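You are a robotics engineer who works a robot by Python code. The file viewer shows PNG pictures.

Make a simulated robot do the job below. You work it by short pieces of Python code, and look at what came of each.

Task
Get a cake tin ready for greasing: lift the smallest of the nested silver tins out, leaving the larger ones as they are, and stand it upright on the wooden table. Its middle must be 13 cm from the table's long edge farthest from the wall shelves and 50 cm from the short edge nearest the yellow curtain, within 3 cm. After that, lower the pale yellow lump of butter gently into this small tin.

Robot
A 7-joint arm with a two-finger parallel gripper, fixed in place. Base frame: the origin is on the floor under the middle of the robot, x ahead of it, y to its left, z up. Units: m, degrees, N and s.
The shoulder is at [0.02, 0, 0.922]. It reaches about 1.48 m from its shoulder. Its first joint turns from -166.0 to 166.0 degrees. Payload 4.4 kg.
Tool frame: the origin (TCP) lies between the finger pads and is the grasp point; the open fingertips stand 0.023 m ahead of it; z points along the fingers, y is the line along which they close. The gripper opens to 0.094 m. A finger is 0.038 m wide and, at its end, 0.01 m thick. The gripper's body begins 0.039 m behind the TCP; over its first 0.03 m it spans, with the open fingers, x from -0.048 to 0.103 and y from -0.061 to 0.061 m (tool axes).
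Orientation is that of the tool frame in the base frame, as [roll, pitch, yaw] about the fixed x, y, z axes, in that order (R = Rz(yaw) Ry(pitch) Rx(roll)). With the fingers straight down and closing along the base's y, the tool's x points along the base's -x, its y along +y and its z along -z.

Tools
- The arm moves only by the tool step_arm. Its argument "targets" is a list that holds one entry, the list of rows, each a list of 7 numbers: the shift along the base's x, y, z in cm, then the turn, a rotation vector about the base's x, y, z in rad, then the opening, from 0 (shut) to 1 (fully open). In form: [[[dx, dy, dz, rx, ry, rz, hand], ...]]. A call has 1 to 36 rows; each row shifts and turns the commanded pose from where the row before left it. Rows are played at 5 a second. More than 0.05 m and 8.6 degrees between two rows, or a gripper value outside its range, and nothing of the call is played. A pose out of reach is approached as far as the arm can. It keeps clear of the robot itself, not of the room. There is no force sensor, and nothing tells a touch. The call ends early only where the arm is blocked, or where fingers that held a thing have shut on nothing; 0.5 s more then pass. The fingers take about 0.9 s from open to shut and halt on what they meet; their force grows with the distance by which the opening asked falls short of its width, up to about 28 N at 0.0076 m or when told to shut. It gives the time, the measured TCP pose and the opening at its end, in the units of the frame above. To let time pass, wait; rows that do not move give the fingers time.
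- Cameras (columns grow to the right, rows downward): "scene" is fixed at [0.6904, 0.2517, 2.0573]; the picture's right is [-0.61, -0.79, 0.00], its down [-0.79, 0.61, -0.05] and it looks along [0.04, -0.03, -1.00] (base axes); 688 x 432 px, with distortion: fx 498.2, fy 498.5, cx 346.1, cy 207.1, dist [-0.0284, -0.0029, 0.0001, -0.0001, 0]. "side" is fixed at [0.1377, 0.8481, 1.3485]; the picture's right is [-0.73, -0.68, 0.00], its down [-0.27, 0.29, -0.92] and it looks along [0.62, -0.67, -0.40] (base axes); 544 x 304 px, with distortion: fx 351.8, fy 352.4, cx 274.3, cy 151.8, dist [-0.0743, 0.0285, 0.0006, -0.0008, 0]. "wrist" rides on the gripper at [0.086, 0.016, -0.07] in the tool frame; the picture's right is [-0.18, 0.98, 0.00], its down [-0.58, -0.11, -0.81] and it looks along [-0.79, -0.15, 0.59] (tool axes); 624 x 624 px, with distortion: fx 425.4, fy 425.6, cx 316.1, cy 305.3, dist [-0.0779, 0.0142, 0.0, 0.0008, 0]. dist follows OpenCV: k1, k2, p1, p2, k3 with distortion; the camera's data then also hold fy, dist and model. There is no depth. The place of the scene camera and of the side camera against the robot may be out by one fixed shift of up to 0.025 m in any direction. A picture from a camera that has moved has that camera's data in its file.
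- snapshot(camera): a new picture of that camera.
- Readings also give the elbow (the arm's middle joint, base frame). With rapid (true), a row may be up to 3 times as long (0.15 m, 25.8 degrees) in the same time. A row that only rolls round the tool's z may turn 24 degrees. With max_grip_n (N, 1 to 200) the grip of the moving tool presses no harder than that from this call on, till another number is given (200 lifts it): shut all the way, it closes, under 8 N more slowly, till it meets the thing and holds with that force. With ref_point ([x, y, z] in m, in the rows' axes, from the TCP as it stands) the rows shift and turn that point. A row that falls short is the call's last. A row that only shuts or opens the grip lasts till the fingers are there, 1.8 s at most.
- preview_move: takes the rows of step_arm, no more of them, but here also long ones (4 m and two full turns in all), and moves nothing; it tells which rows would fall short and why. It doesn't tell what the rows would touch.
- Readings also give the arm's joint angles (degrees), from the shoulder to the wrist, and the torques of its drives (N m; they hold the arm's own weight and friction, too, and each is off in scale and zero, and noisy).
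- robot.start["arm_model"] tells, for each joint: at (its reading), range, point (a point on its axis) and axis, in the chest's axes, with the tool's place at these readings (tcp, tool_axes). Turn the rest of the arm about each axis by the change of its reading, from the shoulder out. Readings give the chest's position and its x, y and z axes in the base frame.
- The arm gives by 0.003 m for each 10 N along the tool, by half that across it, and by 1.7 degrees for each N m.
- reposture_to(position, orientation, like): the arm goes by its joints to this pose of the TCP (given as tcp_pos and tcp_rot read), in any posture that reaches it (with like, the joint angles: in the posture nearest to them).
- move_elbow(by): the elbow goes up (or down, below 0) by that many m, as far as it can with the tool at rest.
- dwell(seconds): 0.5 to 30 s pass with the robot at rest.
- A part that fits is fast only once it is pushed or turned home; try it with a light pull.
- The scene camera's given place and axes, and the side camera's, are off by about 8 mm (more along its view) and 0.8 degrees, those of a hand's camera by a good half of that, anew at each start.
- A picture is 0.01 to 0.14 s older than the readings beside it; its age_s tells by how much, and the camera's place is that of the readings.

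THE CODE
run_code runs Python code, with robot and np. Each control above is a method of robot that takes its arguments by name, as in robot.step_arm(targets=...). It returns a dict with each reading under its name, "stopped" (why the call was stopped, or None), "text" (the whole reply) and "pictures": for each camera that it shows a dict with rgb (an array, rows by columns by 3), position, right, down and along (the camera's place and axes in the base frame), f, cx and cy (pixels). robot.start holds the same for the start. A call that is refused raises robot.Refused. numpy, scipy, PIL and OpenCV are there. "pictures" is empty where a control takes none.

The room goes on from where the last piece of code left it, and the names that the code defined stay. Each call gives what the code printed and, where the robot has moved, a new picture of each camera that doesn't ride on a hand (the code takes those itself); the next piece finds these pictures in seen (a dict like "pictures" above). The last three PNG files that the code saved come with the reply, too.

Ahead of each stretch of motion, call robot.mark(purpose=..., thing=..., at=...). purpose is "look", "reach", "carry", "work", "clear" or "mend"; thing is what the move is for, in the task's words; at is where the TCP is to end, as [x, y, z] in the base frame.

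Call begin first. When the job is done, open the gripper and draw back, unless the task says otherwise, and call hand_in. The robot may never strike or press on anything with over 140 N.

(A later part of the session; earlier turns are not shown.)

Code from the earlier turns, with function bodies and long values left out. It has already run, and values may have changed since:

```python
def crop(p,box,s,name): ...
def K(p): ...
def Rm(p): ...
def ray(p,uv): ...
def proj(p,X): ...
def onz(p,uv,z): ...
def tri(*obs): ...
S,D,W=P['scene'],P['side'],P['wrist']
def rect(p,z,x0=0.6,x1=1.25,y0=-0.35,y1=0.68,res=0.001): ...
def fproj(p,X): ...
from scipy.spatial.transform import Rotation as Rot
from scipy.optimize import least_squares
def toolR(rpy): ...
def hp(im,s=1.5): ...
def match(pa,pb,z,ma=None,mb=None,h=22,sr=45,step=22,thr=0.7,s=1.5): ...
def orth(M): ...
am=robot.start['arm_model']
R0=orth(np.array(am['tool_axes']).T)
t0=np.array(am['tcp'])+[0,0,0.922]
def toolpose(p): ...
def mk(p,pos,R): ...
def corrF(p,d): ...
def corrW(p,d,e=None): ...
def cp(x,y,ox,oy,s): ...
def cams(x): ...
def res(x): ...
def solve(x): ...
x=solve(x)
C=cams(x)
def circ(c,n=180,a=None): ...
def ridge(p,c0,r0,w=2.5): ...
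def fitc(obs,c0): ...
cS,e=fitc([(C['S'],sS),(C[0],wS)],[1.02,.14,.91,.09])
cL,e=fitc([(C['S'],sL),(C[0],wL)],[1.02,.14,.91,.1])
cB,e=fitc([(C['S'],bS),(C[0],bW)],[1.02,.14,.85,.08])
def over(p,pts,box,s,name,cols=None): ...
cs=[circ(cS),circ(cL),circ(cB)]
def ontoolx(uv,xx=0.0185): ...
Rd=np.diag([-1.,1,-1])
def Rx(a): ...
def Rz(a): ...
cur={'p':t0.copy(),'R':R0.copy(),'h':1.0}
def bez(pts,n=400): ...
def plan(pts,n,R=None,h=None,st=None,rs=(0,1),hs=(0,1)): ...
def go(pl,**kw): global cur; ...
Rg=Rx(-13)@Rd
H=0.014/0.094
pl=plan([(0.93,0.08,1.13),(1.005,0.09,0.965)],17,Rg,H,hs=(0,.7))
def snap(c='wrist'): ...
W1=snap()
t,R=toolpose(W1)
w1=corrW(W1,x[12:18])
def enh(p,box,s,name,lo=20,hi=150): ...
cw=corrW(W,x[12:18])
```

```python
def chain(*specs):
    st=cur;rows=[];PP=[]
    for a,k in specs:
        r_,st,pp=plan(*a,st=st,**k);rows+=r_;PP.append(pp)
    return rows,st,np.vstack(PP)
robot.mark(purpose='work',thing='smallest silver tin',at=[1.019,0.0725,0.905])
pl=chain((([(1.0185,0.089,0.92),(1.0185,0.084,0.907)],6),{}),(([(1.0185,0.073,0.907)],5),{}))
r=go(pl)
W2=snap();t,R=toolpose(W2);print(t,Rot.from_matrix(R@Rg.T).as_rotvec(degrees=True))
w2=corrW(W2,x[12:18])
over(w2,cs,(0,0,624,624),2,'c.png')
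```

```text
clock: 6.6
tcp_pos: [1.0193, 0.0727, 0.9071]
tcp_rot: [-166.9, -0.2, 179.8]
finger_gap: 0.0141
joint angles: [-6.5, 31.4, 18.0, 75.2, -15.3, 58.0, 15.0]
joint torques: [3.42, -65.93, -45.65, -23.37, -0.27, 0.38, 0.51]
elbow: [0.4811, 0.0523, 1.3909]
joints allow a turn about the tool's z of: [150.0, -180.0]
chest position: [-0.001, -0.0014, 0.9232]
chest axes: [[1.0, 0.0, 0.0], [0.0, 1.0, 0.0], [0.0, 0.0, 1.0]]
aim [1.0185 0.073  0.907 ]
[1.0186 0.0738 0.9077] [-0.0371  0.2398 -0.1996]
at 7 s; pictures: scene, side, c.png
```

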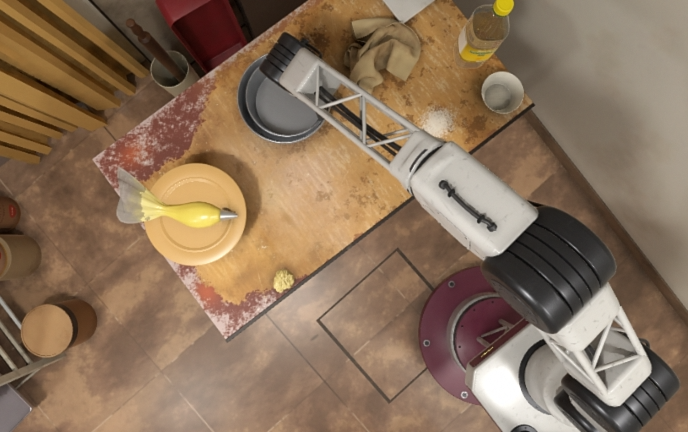

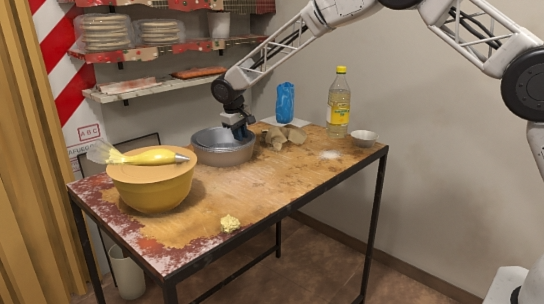

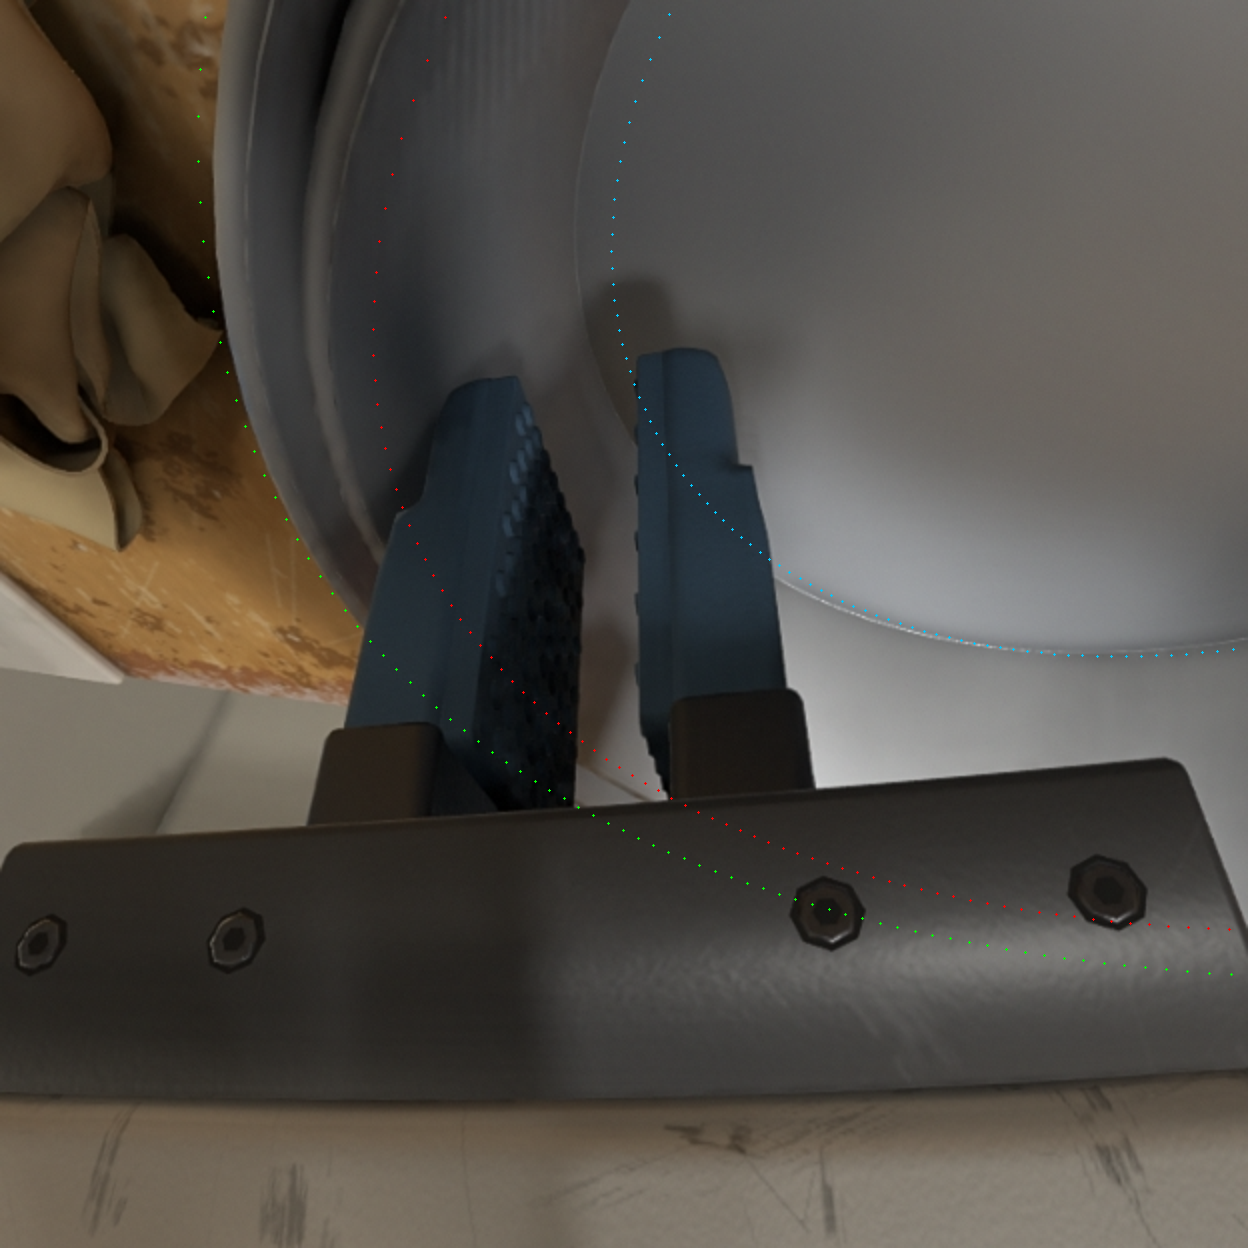

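```python
def rad(p,q,z,c=cS): return np.linalg.norm(onz(p,cp(*q,0,0,2),z)[:2]-c[:2])*1000
for dz in (0,-.002):
  print([round(rad(w2,q,z+dz),1) for q,z in [((215,220),cL[2]),((245,220),cL[2]),((304,240),cS[2]),((330,240),cS[2]),((575,230),cB[2])]], [round(rad(w1,q,z+dz),1) for q,z in [((371,200),cL[2]),((387,200),cL[2]),((459,200),cS[2]),((477,200),cS[2]),((619,180),cB[2])]])
def avg(c,n=4):
    ps=[snap(c) for _ in range(n)];p=dict(ps[0]);p['rgb']=np.mean([q['rgb'] for q in ps],0).round().astype(np.uint8);return p
S2=dict(C['S']);S2['rgb']=avg('scene')['rgb']
over(S2,[circ(cS+[0,-.007,0,0],90),circ(cL,90)],(225,40,345,155),9,'a.png')
def FK(q):
    T=np.eye(4)
    for a,pt,ax,a0 in zip(q,am['point'],am['axis'],am['at']):
        R=Rot.from_rotvec(np.array(ax)/np.linalg.norm(ax)*np.radians(a-a0)).as_matrix();M=np.eye(4);M[:3,:3]=R;M[:3,3]=pt-R@pt;T=T@M
    return T[:3,:3]@am['tcp']+T[:3,3]+[0,0,.922]
print(r['joint angles'],FK(r['joint angles']),FK([-7.5, 28.8, 16.7, 76.1, -14.8, 61.2, 15.0]))
```

```text
[np.float64(107.1), np.float64(104.5), np.float64(101.7), np.float64(99.4), np.float64(88.0)] [np.float64(108.1), np.float64(105.5), np.float64(95.9), np.float64(93.1), np.float64(81.9)]
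[np.float64(108.2), np.float64(105.6), np.float64(102.6), np.float64(100.2), np.float64(88.6)] [np.float64(109.0), np.float64(106.4), np.float64(96.6), np.float64(93.7), np.float64(82.4)]
[-6.5, 31.4, 18.0, 75.2, -15.3, 58.0, 15.0] [1.019  0.074  0.9068] [1.0061 0.0899 0.9625]
at 7 s; pictures: a.png
```

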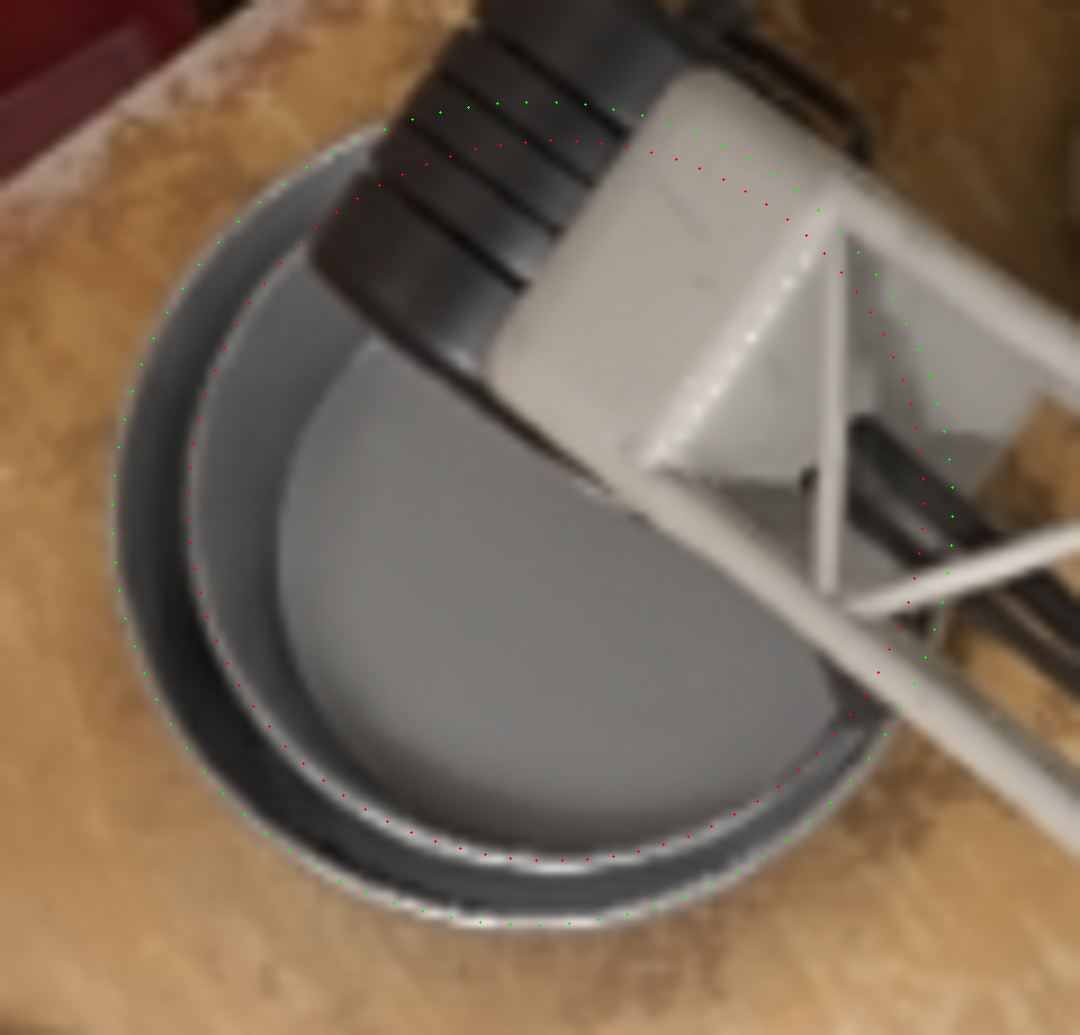

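```python
robot.mark(purpose='reach',thing='smallest silver tin',at=[1.019,0.2305,0.913])
pl=plan([(1.0185,0.12,0.925),(1.0185,0.24,0.99),(1.0185,0.2384,0.9474)],10)
print(pl[2])
r=go(pl)
W3=avg('wrist',3);t,R=toolpose(W3);print(t,Rot.from_matrix(R@Rg.T).as_rotvec(degrees=True),FK(r['joint angles']))
w3=corrW(W3,x[12:18])
cS2=cS+[0,-.007,0,0]
def rims(cS2,cL): return [circ(np.r_[cS2[:3],.0959],360),circ(np.r_[cL[:3],.1055],360),circ(np.r_[cS2[:2],cB[2:]],360)]
ln=[np.array([t+R@[sx*.019,yy,zz] for sx in (1,) for yy in (.007,.017) for zz in np.arange(.023,.039,.001)])]
over(w3,rims(cS2,cL)+ln,(0,0,624,624),2,'c.png')
```

```text
[[1.0185 0.073  0.907 ]
 [1.0185 0.0772 0.9087]
 [1.0185 0.0893 0.9137]
 [1.0185 0.1079 0.922 ]
 [1.0185 0.1314 0.9324]
 [1.0185 0.1576 0.9436]
 [1.0185 0.1843 0.9536]
 [1.0185 0.2091 0.9603]
 [1.0185 0.2293 0.9607]
 [1.0185 0.238  0.9519]
 [1.0185 0.2384 0.9474]]
clock: 9.0
tcp_pos: [1.0187, 0.239, 0.9483]
tcp_rot: [-166.9, -0.2, 179.8]
finger_gap: 0.0141
joint angles: [-15.6, 33.2, 16.0, 70.8, -14.0, 64.5, 22.2]
joint torques: [2.33, -68.7, -46.49, -23.26, -0.24, 0.45, 0.5]
elbow: [0.4747, 0.1281, 1.3878]
joints allow a turn about the tool's z of: [150.0, -190.0]
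chest position: [-0.001, -0.0014, 0.9232]
chest axes: [[1.0, 0.0001, 0.0], [-0.0001, 1.0, 0.0], [0.0, 0.0, 1.0]]
aim [1.0185 0.2384 0.9474]
[1.0172 0.238  0.9465] [-0.1692  0.151  -0.1309] [1.0188 0.2388 0.9467]
at 9 s; pictures: scene, side, c.png
```

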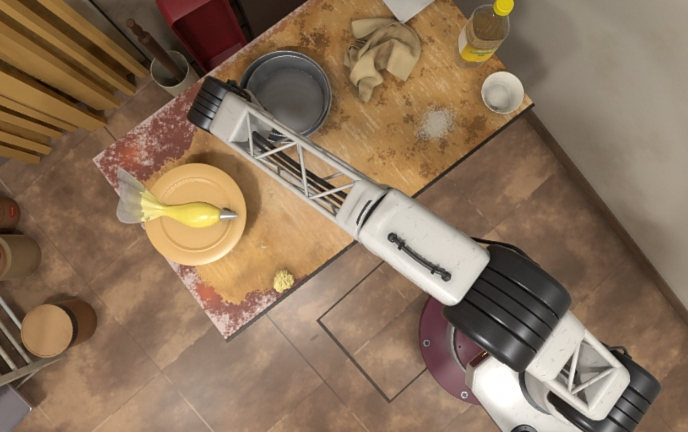

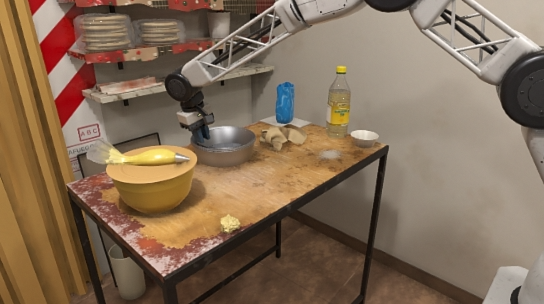

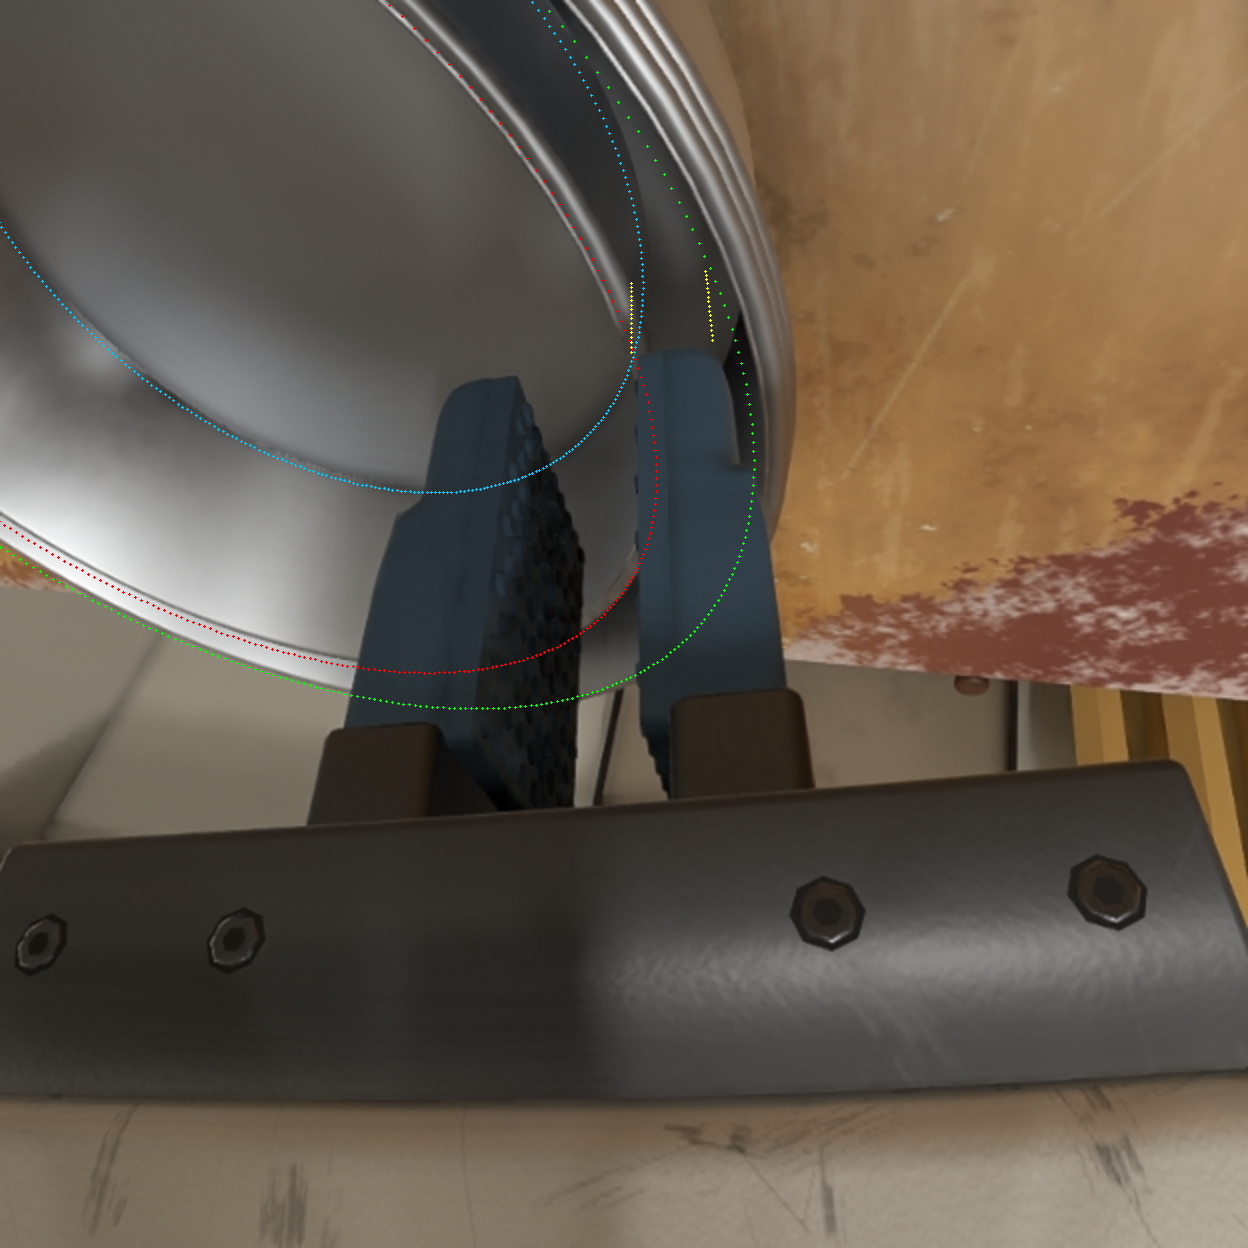

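```python
enh(W3,(180,0,410,260),5,'a.png',20,190)
for v in (5,55,105,145,185):
    row=W3['rgb'][v,:,:].mean(1);print(v,[(u,int(row[u])) for u in range(185,400) if abs(row[u+1]-row[u-1])>14])
for u in (5,60,120,170):
    col=W3['rgb'][:,u,:].mean(1);print('col',u,[(v,int(col[v])) for v in range(245,355) if abs(col[v+1]-col[v-1])>18])
```

```text
5 [(194, 90), (195, 149), (196, 183), (197, 165), (198, 104), (199, 73), (205, 82), (206, 98), (207, 125), (208, 156), (210, 151), (211, 125), (212, 103), (213, 86), (214, 72), (215, 63), (278, 49), (279, 35), (284, 39), (285, 60), (286, 112), (287, 163), (288, 173), (289, 139), (290, 86), (296, 90), (297, 109), (298, 143), (299, 189), (300, 221), (301, 216), (302, 196), (303, 174), (304, 148), (305, 121), (306, 101), (310, 99), (311, 187), (312, 227), (313, 215), (314, 190), (315, 154), (316, 121), (317, 101), (318, 91), (320, 105), (321, 179), (322, 222), (323, 213), (324, 182), (325, 143), (326, 112), (327, 96), (354, 90)]
55 [(241, 69), (242, 115), (244, 121), (245, 80), (250, 74), (251, 90), (252, 123), (253, 155), (255, 151), (256, 133), (257, 104), (258, 78), (259, 63), (306, 56), (321, 52), (322, 70), (323, 139), (324, 201), (325, 182), (326, 90), (330, 91), (331, 103), (332, 124), (333, 158), (334, 192), (336, 194), (337, 177), (338, 145), (339, 114), (340, 95), (341, 86), (342, 79), (343, 106), (344, 200), (345, 190), (346, 163), (347, 131), (348, 105), (349, 92), (351, 99), (352, 163), (354, 160), (355, 130), (356, 105), (371, 93), (372, 80)]
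105 [(277, 74), (278, 94), (279, 139), (280, 131), (281, 84), (284, 81), (285, 92), (286, 111), (287, 140), (289, 149), (290, 132), (291, 108), (292, 85), (293, 71), (294, 63), (295, 56), (322, 57), (350, 61), (351, 126), (353, 115), (354, 72), (356, 78), (357, 86), (358, 98), (359, 117), (360, 139), (362, 146), (363, 133), (364, 117), (365, 100), (366, 91), (368, 97), (369, 129), (371, 117), (372, 100), (375, 100), (376, 122), (377, 115), (378, 100), (379, 90)]
145 [(300, 77), (301, 115), (302, 109), (303, 77), (305, 84), (306, 92), (307, 103), (308, 118), (310, 121), (311, 110), (312, 95), (313, 80), (314, 69), (315, 58), (366, 53), (367, 67), (368, 116), (369, 112), (370, 68), (372, 75), (373, 85), (374, 95), (375, 109), (379, 109), (380, 100), (383, 92), (385, 103)]
185 [(361, 50), (362, 18), (377, 31), (378, 59), (379, 91), (380, 89), (381, 67), (384, 82), (385, 90), (397, 75), (398, 90)]
col 5 [(258, 218), (259, 148), (260, 123), (261, 185), (262, 206), (271, 235), (272, 195), (273, 120), (285, 104), (288, 100), (289, 112), (290, 131)]
col 60 [(289, 233), (290, 180), (292, 192), (293, 226), (302, 242), (303, 197), (304, 123)]
col 120 [(313, 216), (314, 192), (315, 129), (316, 126), (317, 194), (328, 205), (329, 141), (331, 130)]
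col 170 [(327, 122), (329, 109), (330, 159), (342, 174), (343, 143), (344, 109), (345, 114), (346, 135)]
at 9 s; pictures: a.png
```

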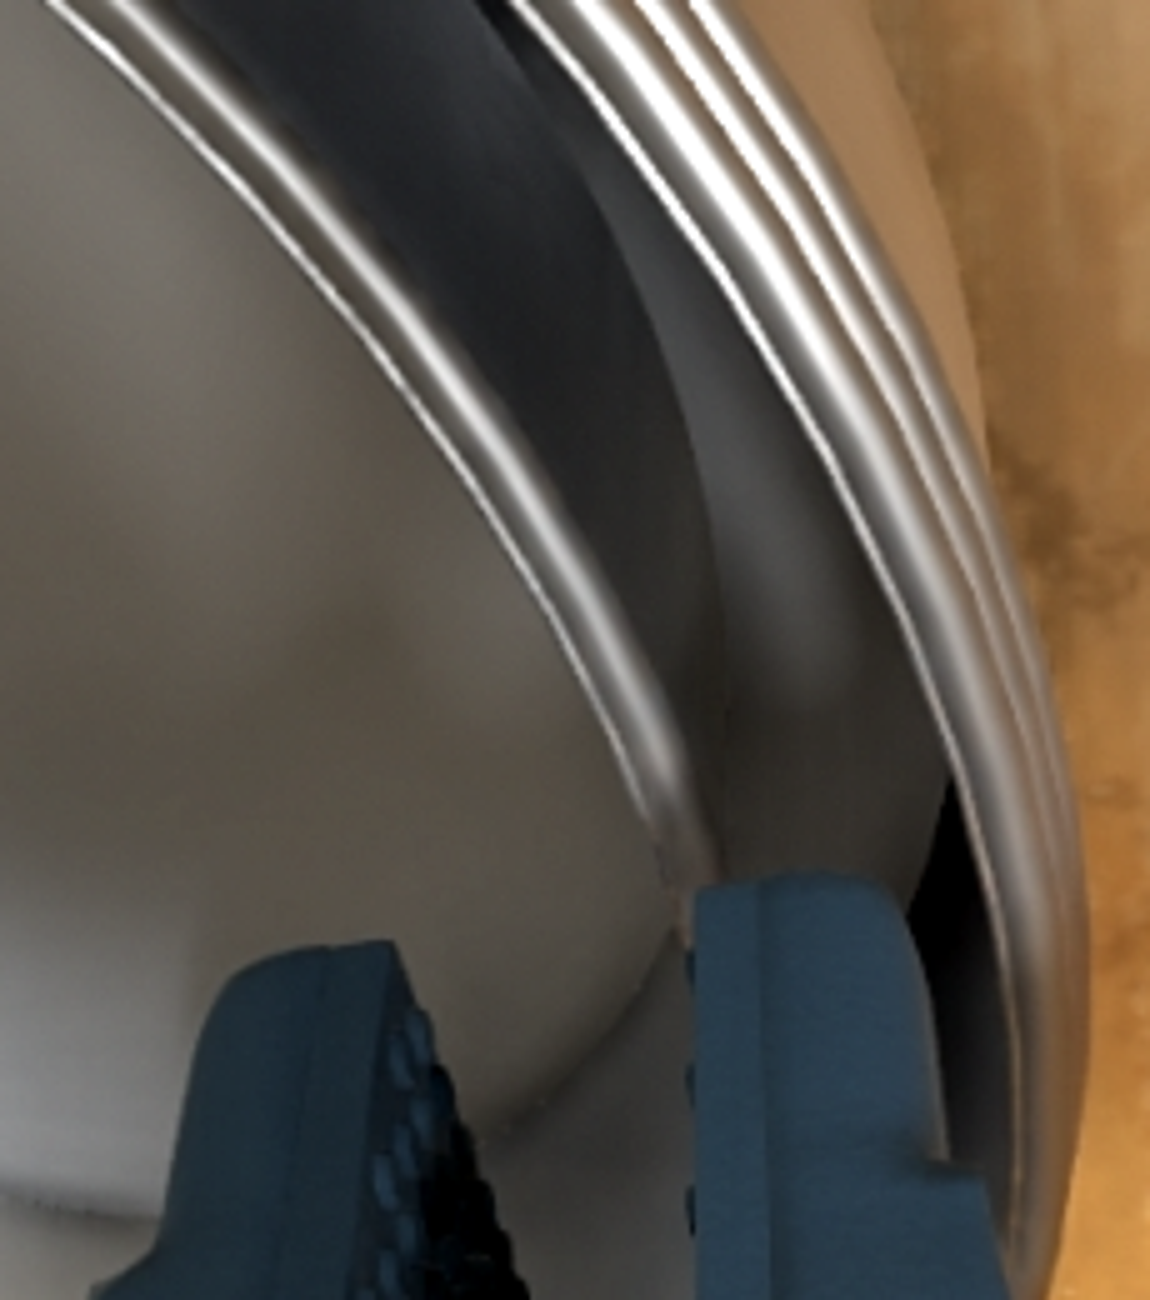

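```python
sIn=[(195.8,5),(243,55),(279.4,105),(301.4,145)]
sOutFar=[(5,259.9),(60,291.2),(120,315.7),(170,328.5)]
lIn=[(287.6,5),(324.3,55),(352,105),(368.5,145),(379.5,185),(383.3,225)]
lOutFar=[(5,273),(60,304),(120,329.5),(170,344.3)]
def fit2(p,inn,out,c0,ri,ro):
    def f(c): return np.r_[np.linalg.norm(onz(p,inn,c[2])[:,:2]-c[:2],axis=1)-ri,np.linalg.norm(onz(p,out,c[2])[:,:2]-c[:2],axis=1)-ro]*1000
    s=least_squares(f,c0[:3]);return s.x,s.fun
for dr in (0,0.001):
  a,ea=fit2(w3,sIn,sOutFar,cS2,.0933+dr,.0955+dr);b,eb=fit2(w3,lIn,lOutFar,cL,.1058+dr,.108+dr)
  print(a,ea.round(2),b,eb.round(2))
  print('small outer in tool',(a+[0,.0961+dr,0]-t)@R*1000,'large inner (corner)',(b+[0,np.sqrt((.1058+dr)**2-.019**2),0]-t)@R*1000)
```

```text
[1.0179 0.1397 0.9066] [-0.09 -0.03  0.03  0.1  -0.06  0.19 -0.09 -0.06] [1.0195 0.1473 0.9103] [-0.04  0.06 -0.01 -0.02  0.03  0.   -0.1   0.17 -0.02 -0.06]
small outer in tool [-0.8207  7.0022 39.3996] large inner (corner) [-2.3528 21.3057 32.2774]
[1.0188 0.1383 0.9055] [-0.09 -0.03  0.03  0.1  -0.06  0.19 -0.09 -0.06] [1.0203 0.1461 0.9094] [-0.04  0.06 -0.01 -0.03  0.03 -0.   -0.1   0.17 -0.02 -0.06]
small outer in tool [-1.722   6.8471 40.4988] large inner (corner) [-3.1612 21.3582 33.1683]
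at 9 s; pictures: none, as the robot has not moved
```

```python
p0=cur['p'].copy();yt=Rg[:,1];zt=Rg[:,2]
way=[(.0012,.002),(.0021,.006),(.0021,.012),(.0021,.018),(.0018,.024),(.0012,.029),(.001,.033),(.001,.035)]
rows=[];pp=p0
for a_,b_ in way:
    q=p0+a_*yt+b_*zt+[.001*b_/.035,0,0];rows.append([*map(float,(q-pp)*100),0,0,0,H]);pp=q
robot.mark(purpose='reach',thing='smallest silver tin',at=[float(v) for v in pp])
r=go((rows,{'p':pp,'R':Rg,'h':H}))
W4=avg('wrist',2);t,R=toolpose(W4);print(t,FK(r['joint angles']))
w4=corrW(W4,x[12:18])
cS3=np.array([1.0179,0.1397,0.9066,.095]);cL3=np.array([1.0195,0.1473,0.9103,.107])
over(w4,rims(cS3,cL3),(0,0,624,624),2,'c.png')
```

```text
clock: 10.9
tcp_pos: [1.0187, 0.2321, 0.9171]
tcp_rot: [-167.1, -0.3, -180.0]
finger_gap: 0.0138
joint angles: [-15.2, 33.9, 16.9, 71.1, -13.9, 62.4, 22.1]
joint torques: [2.92, -61.28, -40.36, -19.98, -0.05, 0.13, 0.6]
elbow: [0.4857, 0.1246, 1.3777]
joints allow a turn about the tool's z of: [150.0, -190.0]
chest position: [-0.0011, -0.0014, 0.9232]
chest axes: [[1.0, 0.0, 0.0001], [0.0, 1.0, 0.0], [-0.0001, 0.0, 1.0]]
aim [1.0195 0.2315 0.9131]
[1.0202 0.2324 0.9162] [1.0201 0.2327 0.9174]
at 11 s; pictures: scene, side, c.png
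```

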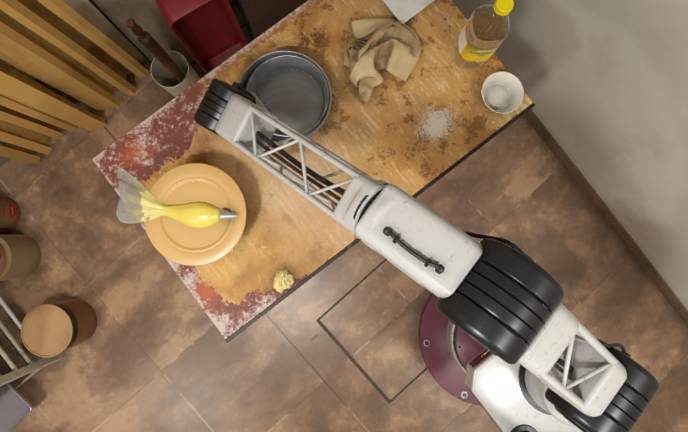

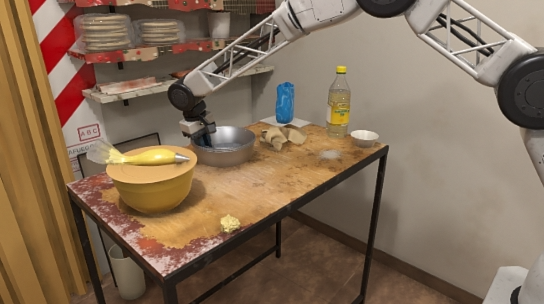

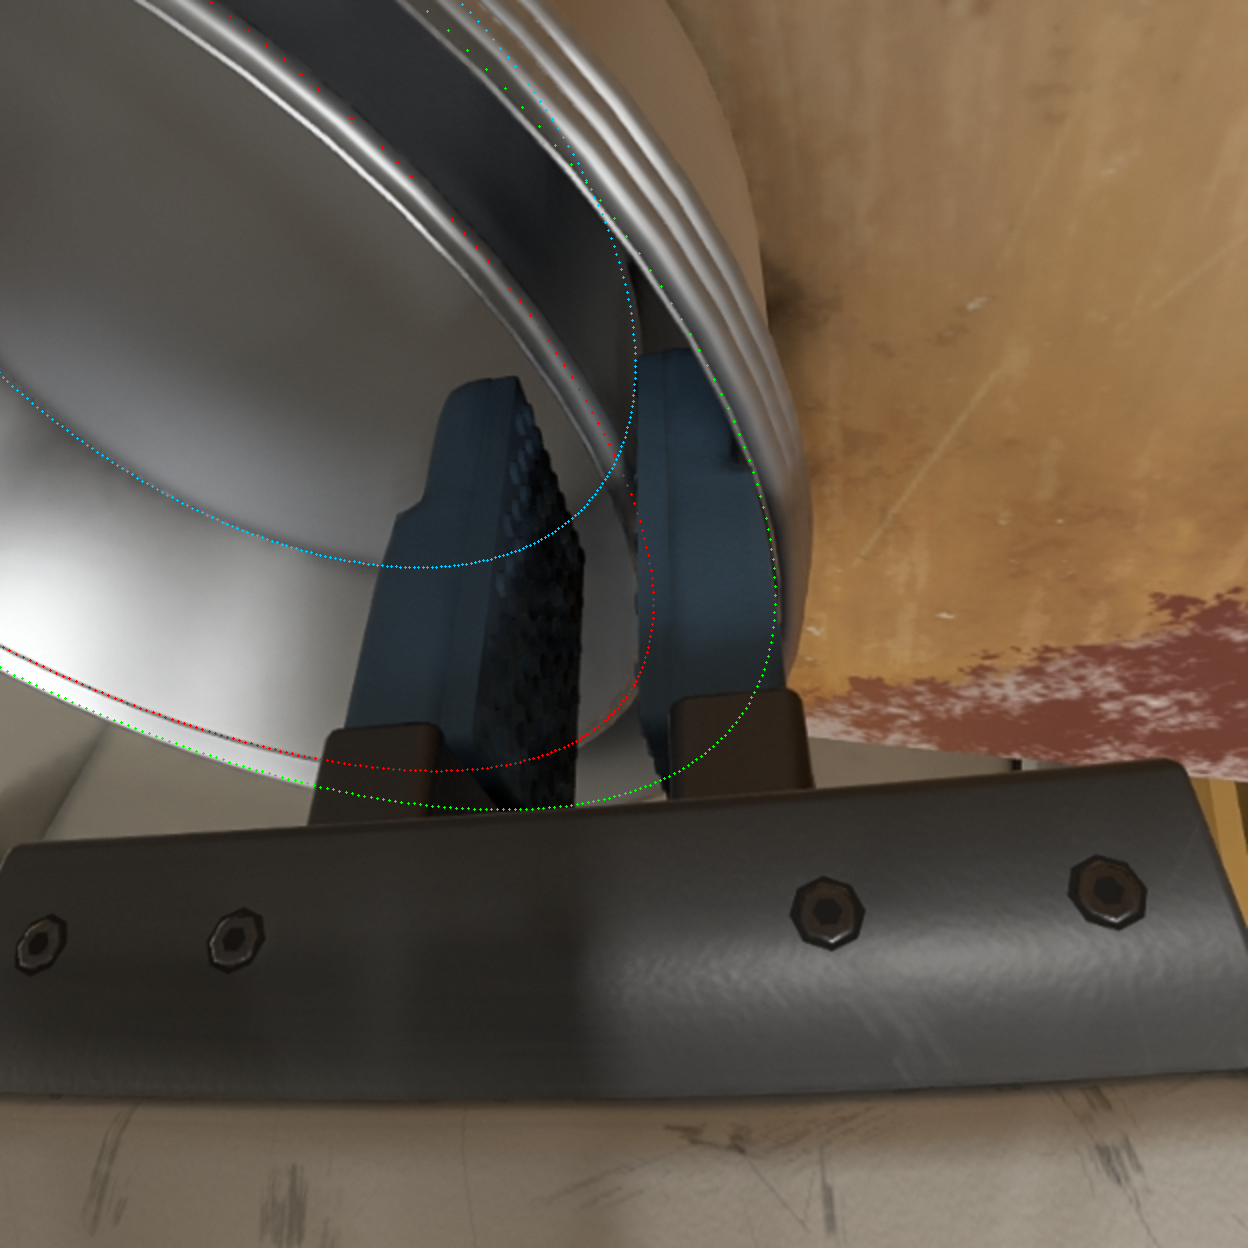

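```python
pp=cur['p']+.0025*yt
robot.mark(purpose='reach',thing='smallest silver tin',at=[float(v) for v in pp])
rows=[[*map(float,yt*.05),0,0,0,0],[*map(float,yt*.2),0,0,0,0],[0,0,0,0,0,0,0]]
r=go((rows,{'p':pp,'R':Rg,'h':0}))
W5=avg('wrist',2);t,R=toolpose(W5);print(t,FK(r['joint angles']))
w5=corrW(W5,x[12:18])
over(w5,rims(cS3,cL3),(0,0,624,624),2,'c.png')
```

```text
clock: 12.1
tcp_pos: [1.0205, 0.2329, 0.9166]
tcp_rot: [-166.7, 0.1, -179.9]
finger_gap: 0.0051
joint angles: [-15.3, 33.9, 17.0, 71.2, -14.5, 62.2, 22.5]
joint torques: [-1.08, -59.61, -39.39, -18.6, 0.6, 0.4, 0.63]
elbow: [0.4835, 0.1258, 1.3781]
joints allow a turn about the tool's z of: [150.0, -190.0]
chest position: [-0.001, -0.0014, 0.9232]
chest axes: [[1.0, -0.0001, 0.0001], [0.0001, 1.0, 0.0], [-0.0001, 0.0, 1.0]]
aim [1.0195 0.2339 0.9125]
[1.0193 0.2326 0.9155] [1.0196 0.2329 0.9153]
at 12 s; pictures: scene, side, c.png
```

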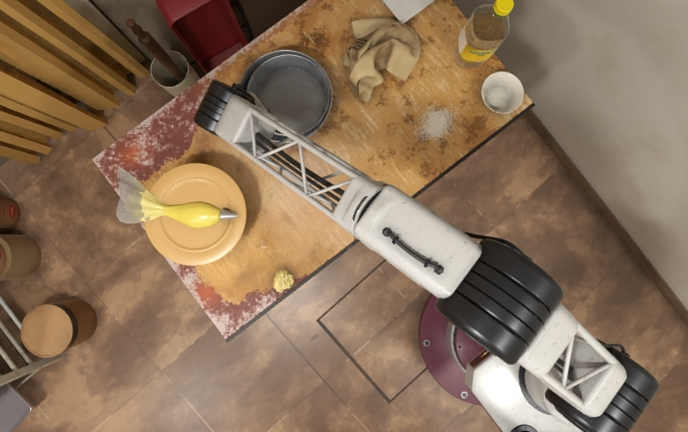

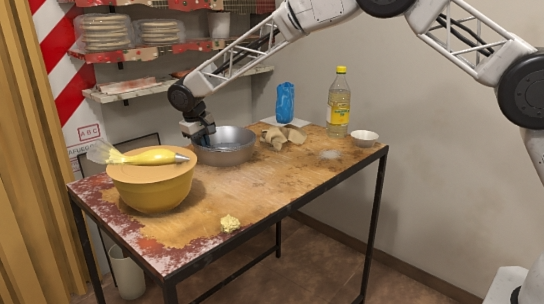

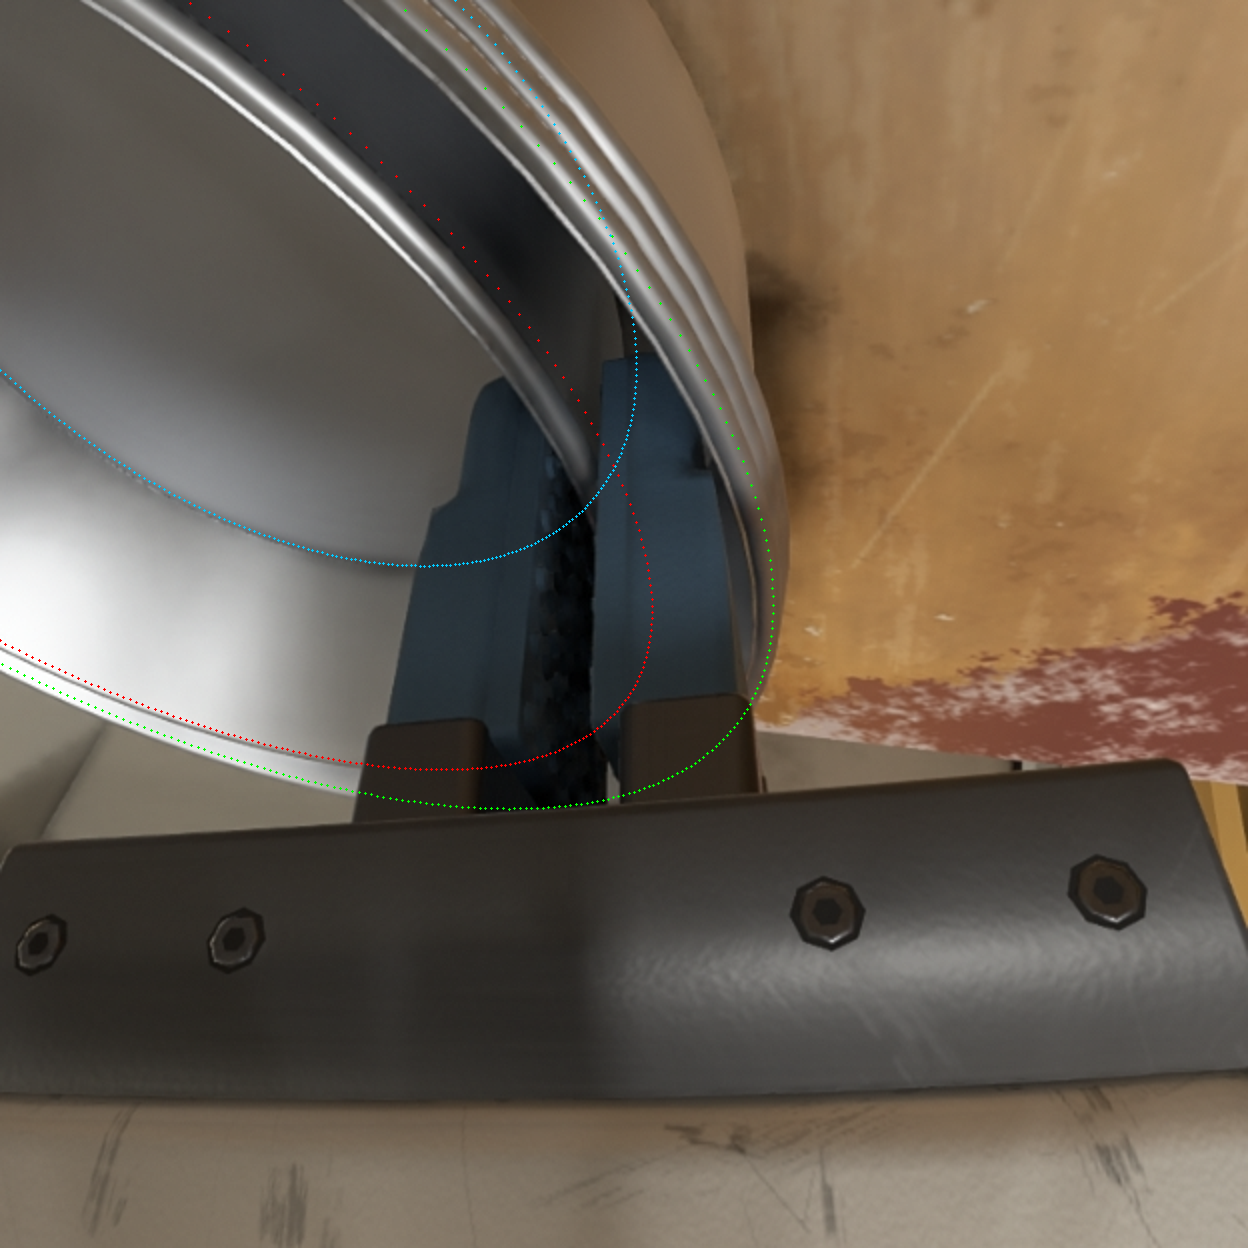

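```python
robot.mark(purpose='carry',thing='smallest silver tin',at=[0.784,0.2,0.906])
pl=plan([(1.0195,0.236,0.95),(1.0195,0.243,0.98),(1.012,0.243,1.008)],10)
r=go(pl)
W6=avg('wrist',2);t6,R6=toolpose(W6);print(t6,FK(r['joint angles']))
w6=corrW(W6,x[12:18])
over(w6,[],(0,0,624,624),2,'c.png')
D6=dict(C['D']);D6['rgb']=avg('side')['rgb'];crop(D6,(170,80,280,175),10,'b.png')
```

```text
clock: 14.5
tcp_pos: [1.0134, 0.2421, 1.0082]
tcp_rot: [-167.1, 0.1, 180.0]
finger_gap: 0.0053
joint angles: [-15.9, 30.9, 14.8, 70.5, -13.5, 67.8, 21.5]
joint torques: [0.11, -67.34, -47.24, -25.12, -0.34, 0.52, 0.46]
elbow: [0.4537, 0.1257, 1.4112]
joints allow a turn about the tool's z of: [150.0, -190.0]
chest position: [-0.001, -0.0014, 0.9232]
chest axes: [[1.0, 0.0, 0.0], [0.0, 1.0, 0.0], [0.0, 0.0, 1.0]]
aim [1.012 0.243 1.008]
[1.0128 0.2432 1.0092] [1.0122 0.2429 1.009 ]
at 15 s; pictures: scene, side, c.png, b.png
```

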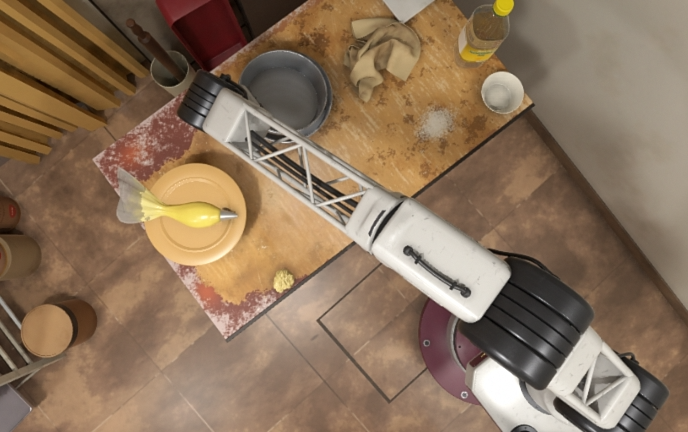

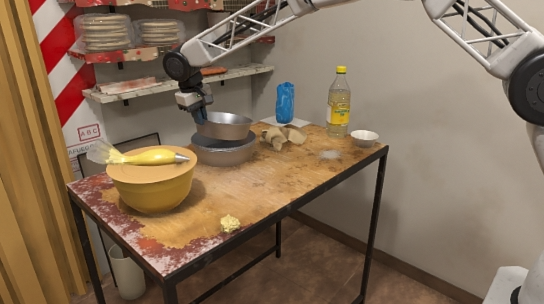

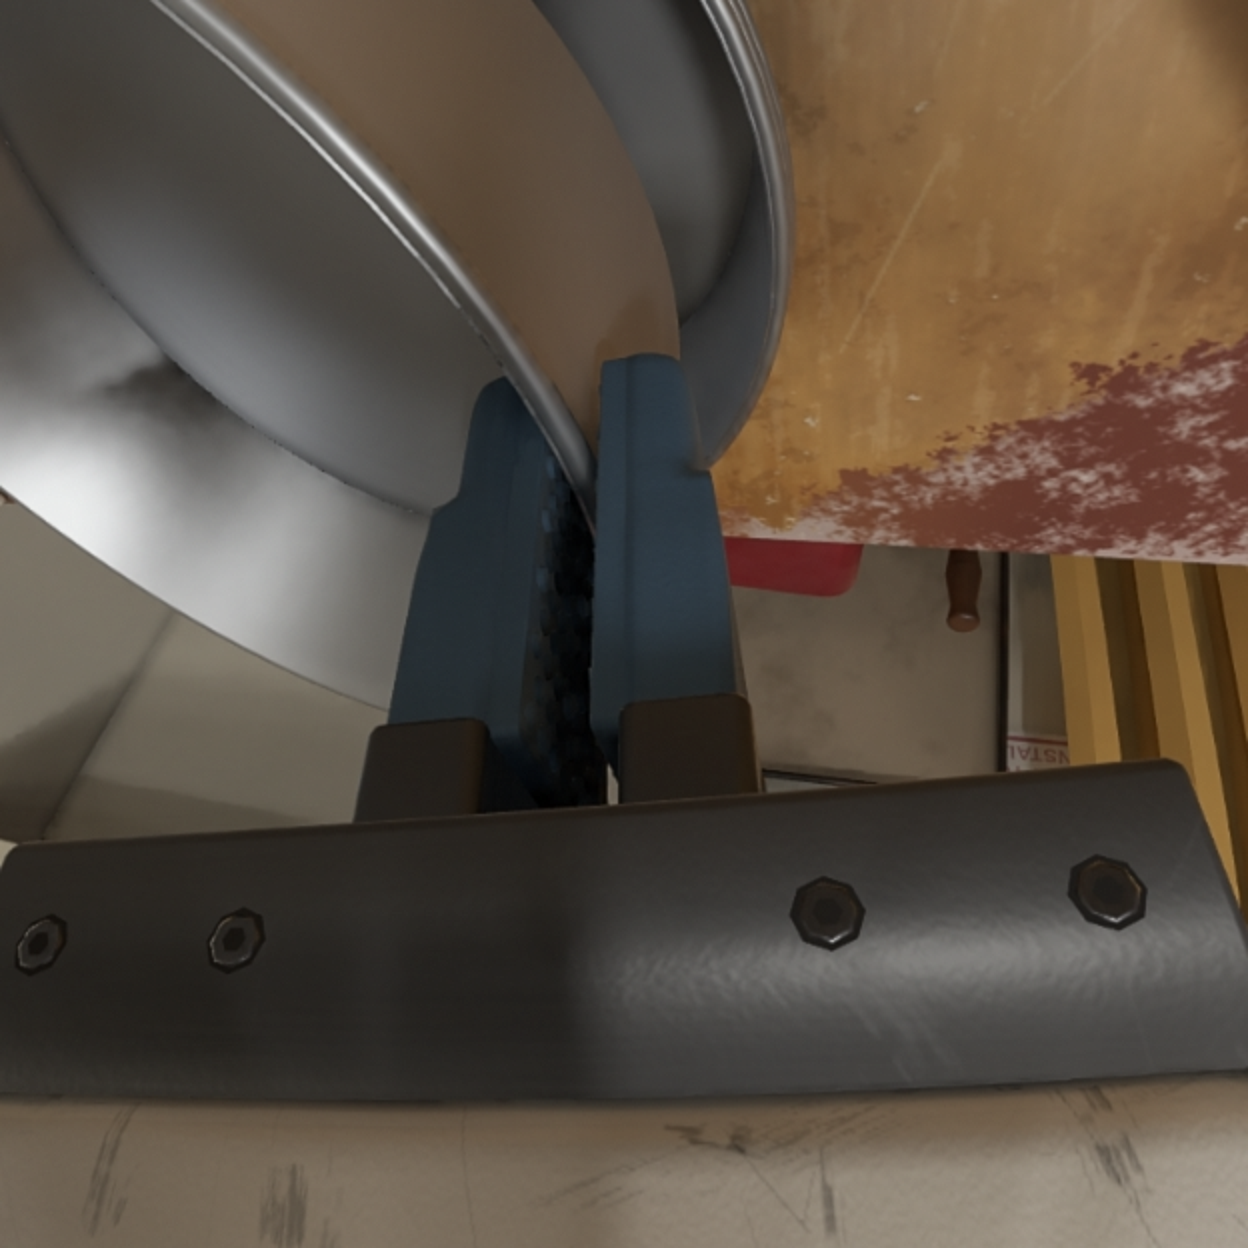

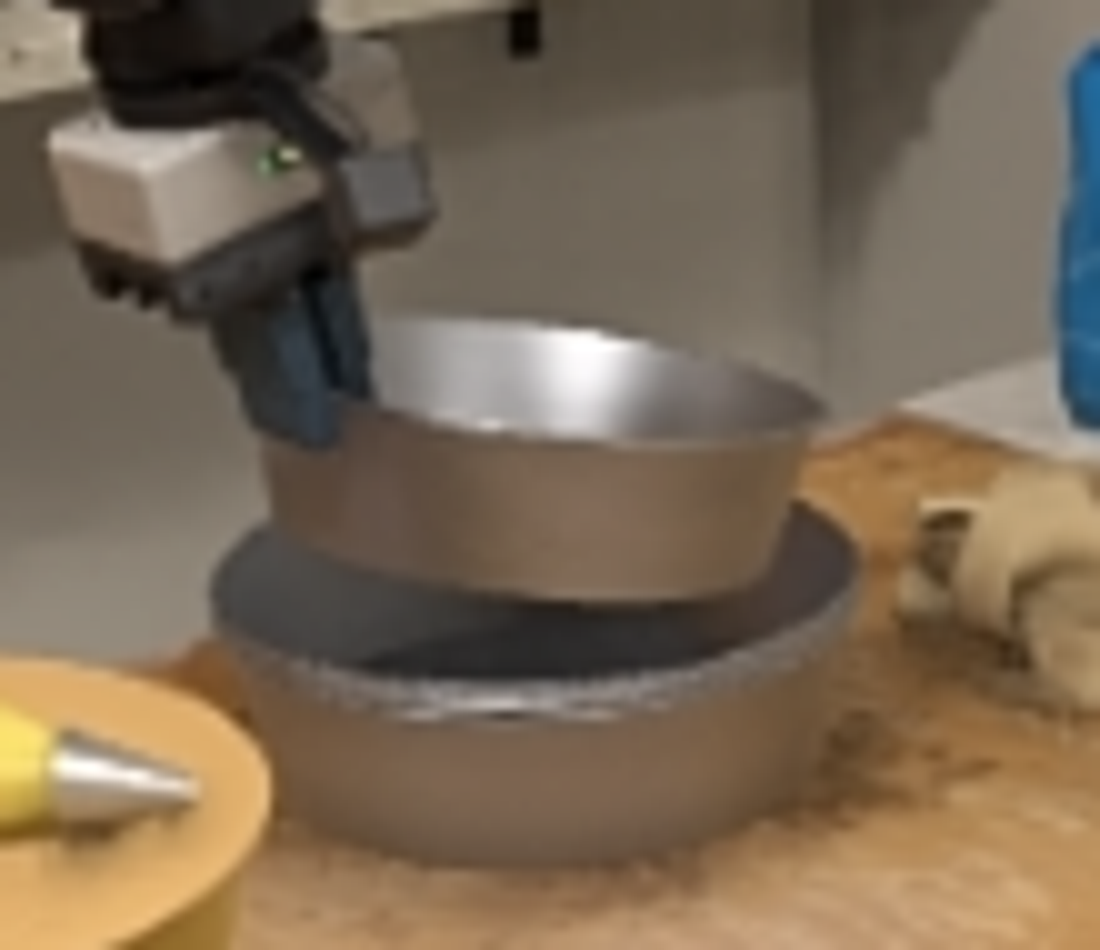

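```python
def ring(q,r,dz,n=360):
    R=Rot.from_rotvec([q[3],q[4],0]).as_matrix();a=np.linspace(0,2*np.pi,n,endpoint=False)
    return np.c_[r*np.cos(a),r*np.sin(a),np.full(n,dz)]@R.T+q[:3]
def dist2(p,X,uv):
    U=fproj(p,X);A=U;B=np.roll(U,-1,0);ok=(A[:,0]>-900)&(B[:,0]>-900);A=A[ok];B=B[ok];o=[]
    for u in uv:
        d=B-A;t=np.clip(((u-A)*d).sum(1)/(d*d).sum(1),0,1);e=u-(A+t[:,None]*d);n=np.linalg.norm(e,axis=1);k=n.argmin()
        o.append(n[k]*np.sign(d[k,0]*e[k,1]-d[k,1]*e[k,0]))
    return np.array(o)
def c2(L): return [cp(a,b,0,0,2) for a,b in L]
obs=[(w6,.0933,0,c2([(158,2),(250,78),(360,192),(458,305)])),(w6,.0955,0,c2([(2,490),(170,607),(388,711)])),(w6,.0817,-.052,c2([(8,145),(95,275),(200,385),(325,472),(412,510)])),
 (D6,.0955,0,[cp(a,b,170,80,10) for a,b in [(420,317),(590,330),(740,367),(828,412),(640,443),(490,430)]])]
def fitp(obs,q0):
    s=least_squares(lambda q:np.concatenate([dist2(p,ring(q,r_,dz),uv) for p,r_,dz,uv in obs]),q0,x_scale=[.001]*3+[.01]*2);return s.x,s.fun
q6,e=fitp(obs,[1.012,.148,.98,.19,0]);print(q6,np.degrees(q6[3:]),e.round(1))
rg=lambda q:[ring(q,.0955,0,120),ring(q,.0817,-.052,120),ring(q,.083,-.054,120)]
print(ring(q6,.083,-.054)[:,2].min())
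W7=snap();w7=corrW(W7,x[12:18])
over(w7,rg(q6),(0,0,624,624),2,'c.png');over(D6,rg(q6),(170,80,280,175),10,'b.png')
```

```text
[1.0112 0.1501 0.9837 0.204  0.0032] [11.6865  0.1846] [-0.7  0.9 -0.6  0.2  1.2  0.9 -0.2 -1.  -0.4  0.4 -0.3 -1.1  0.1  0.5
  0.1  1.2  0.6  0.7]
0.913973641436602
at 15 s; pictures: c.png, b.png
```

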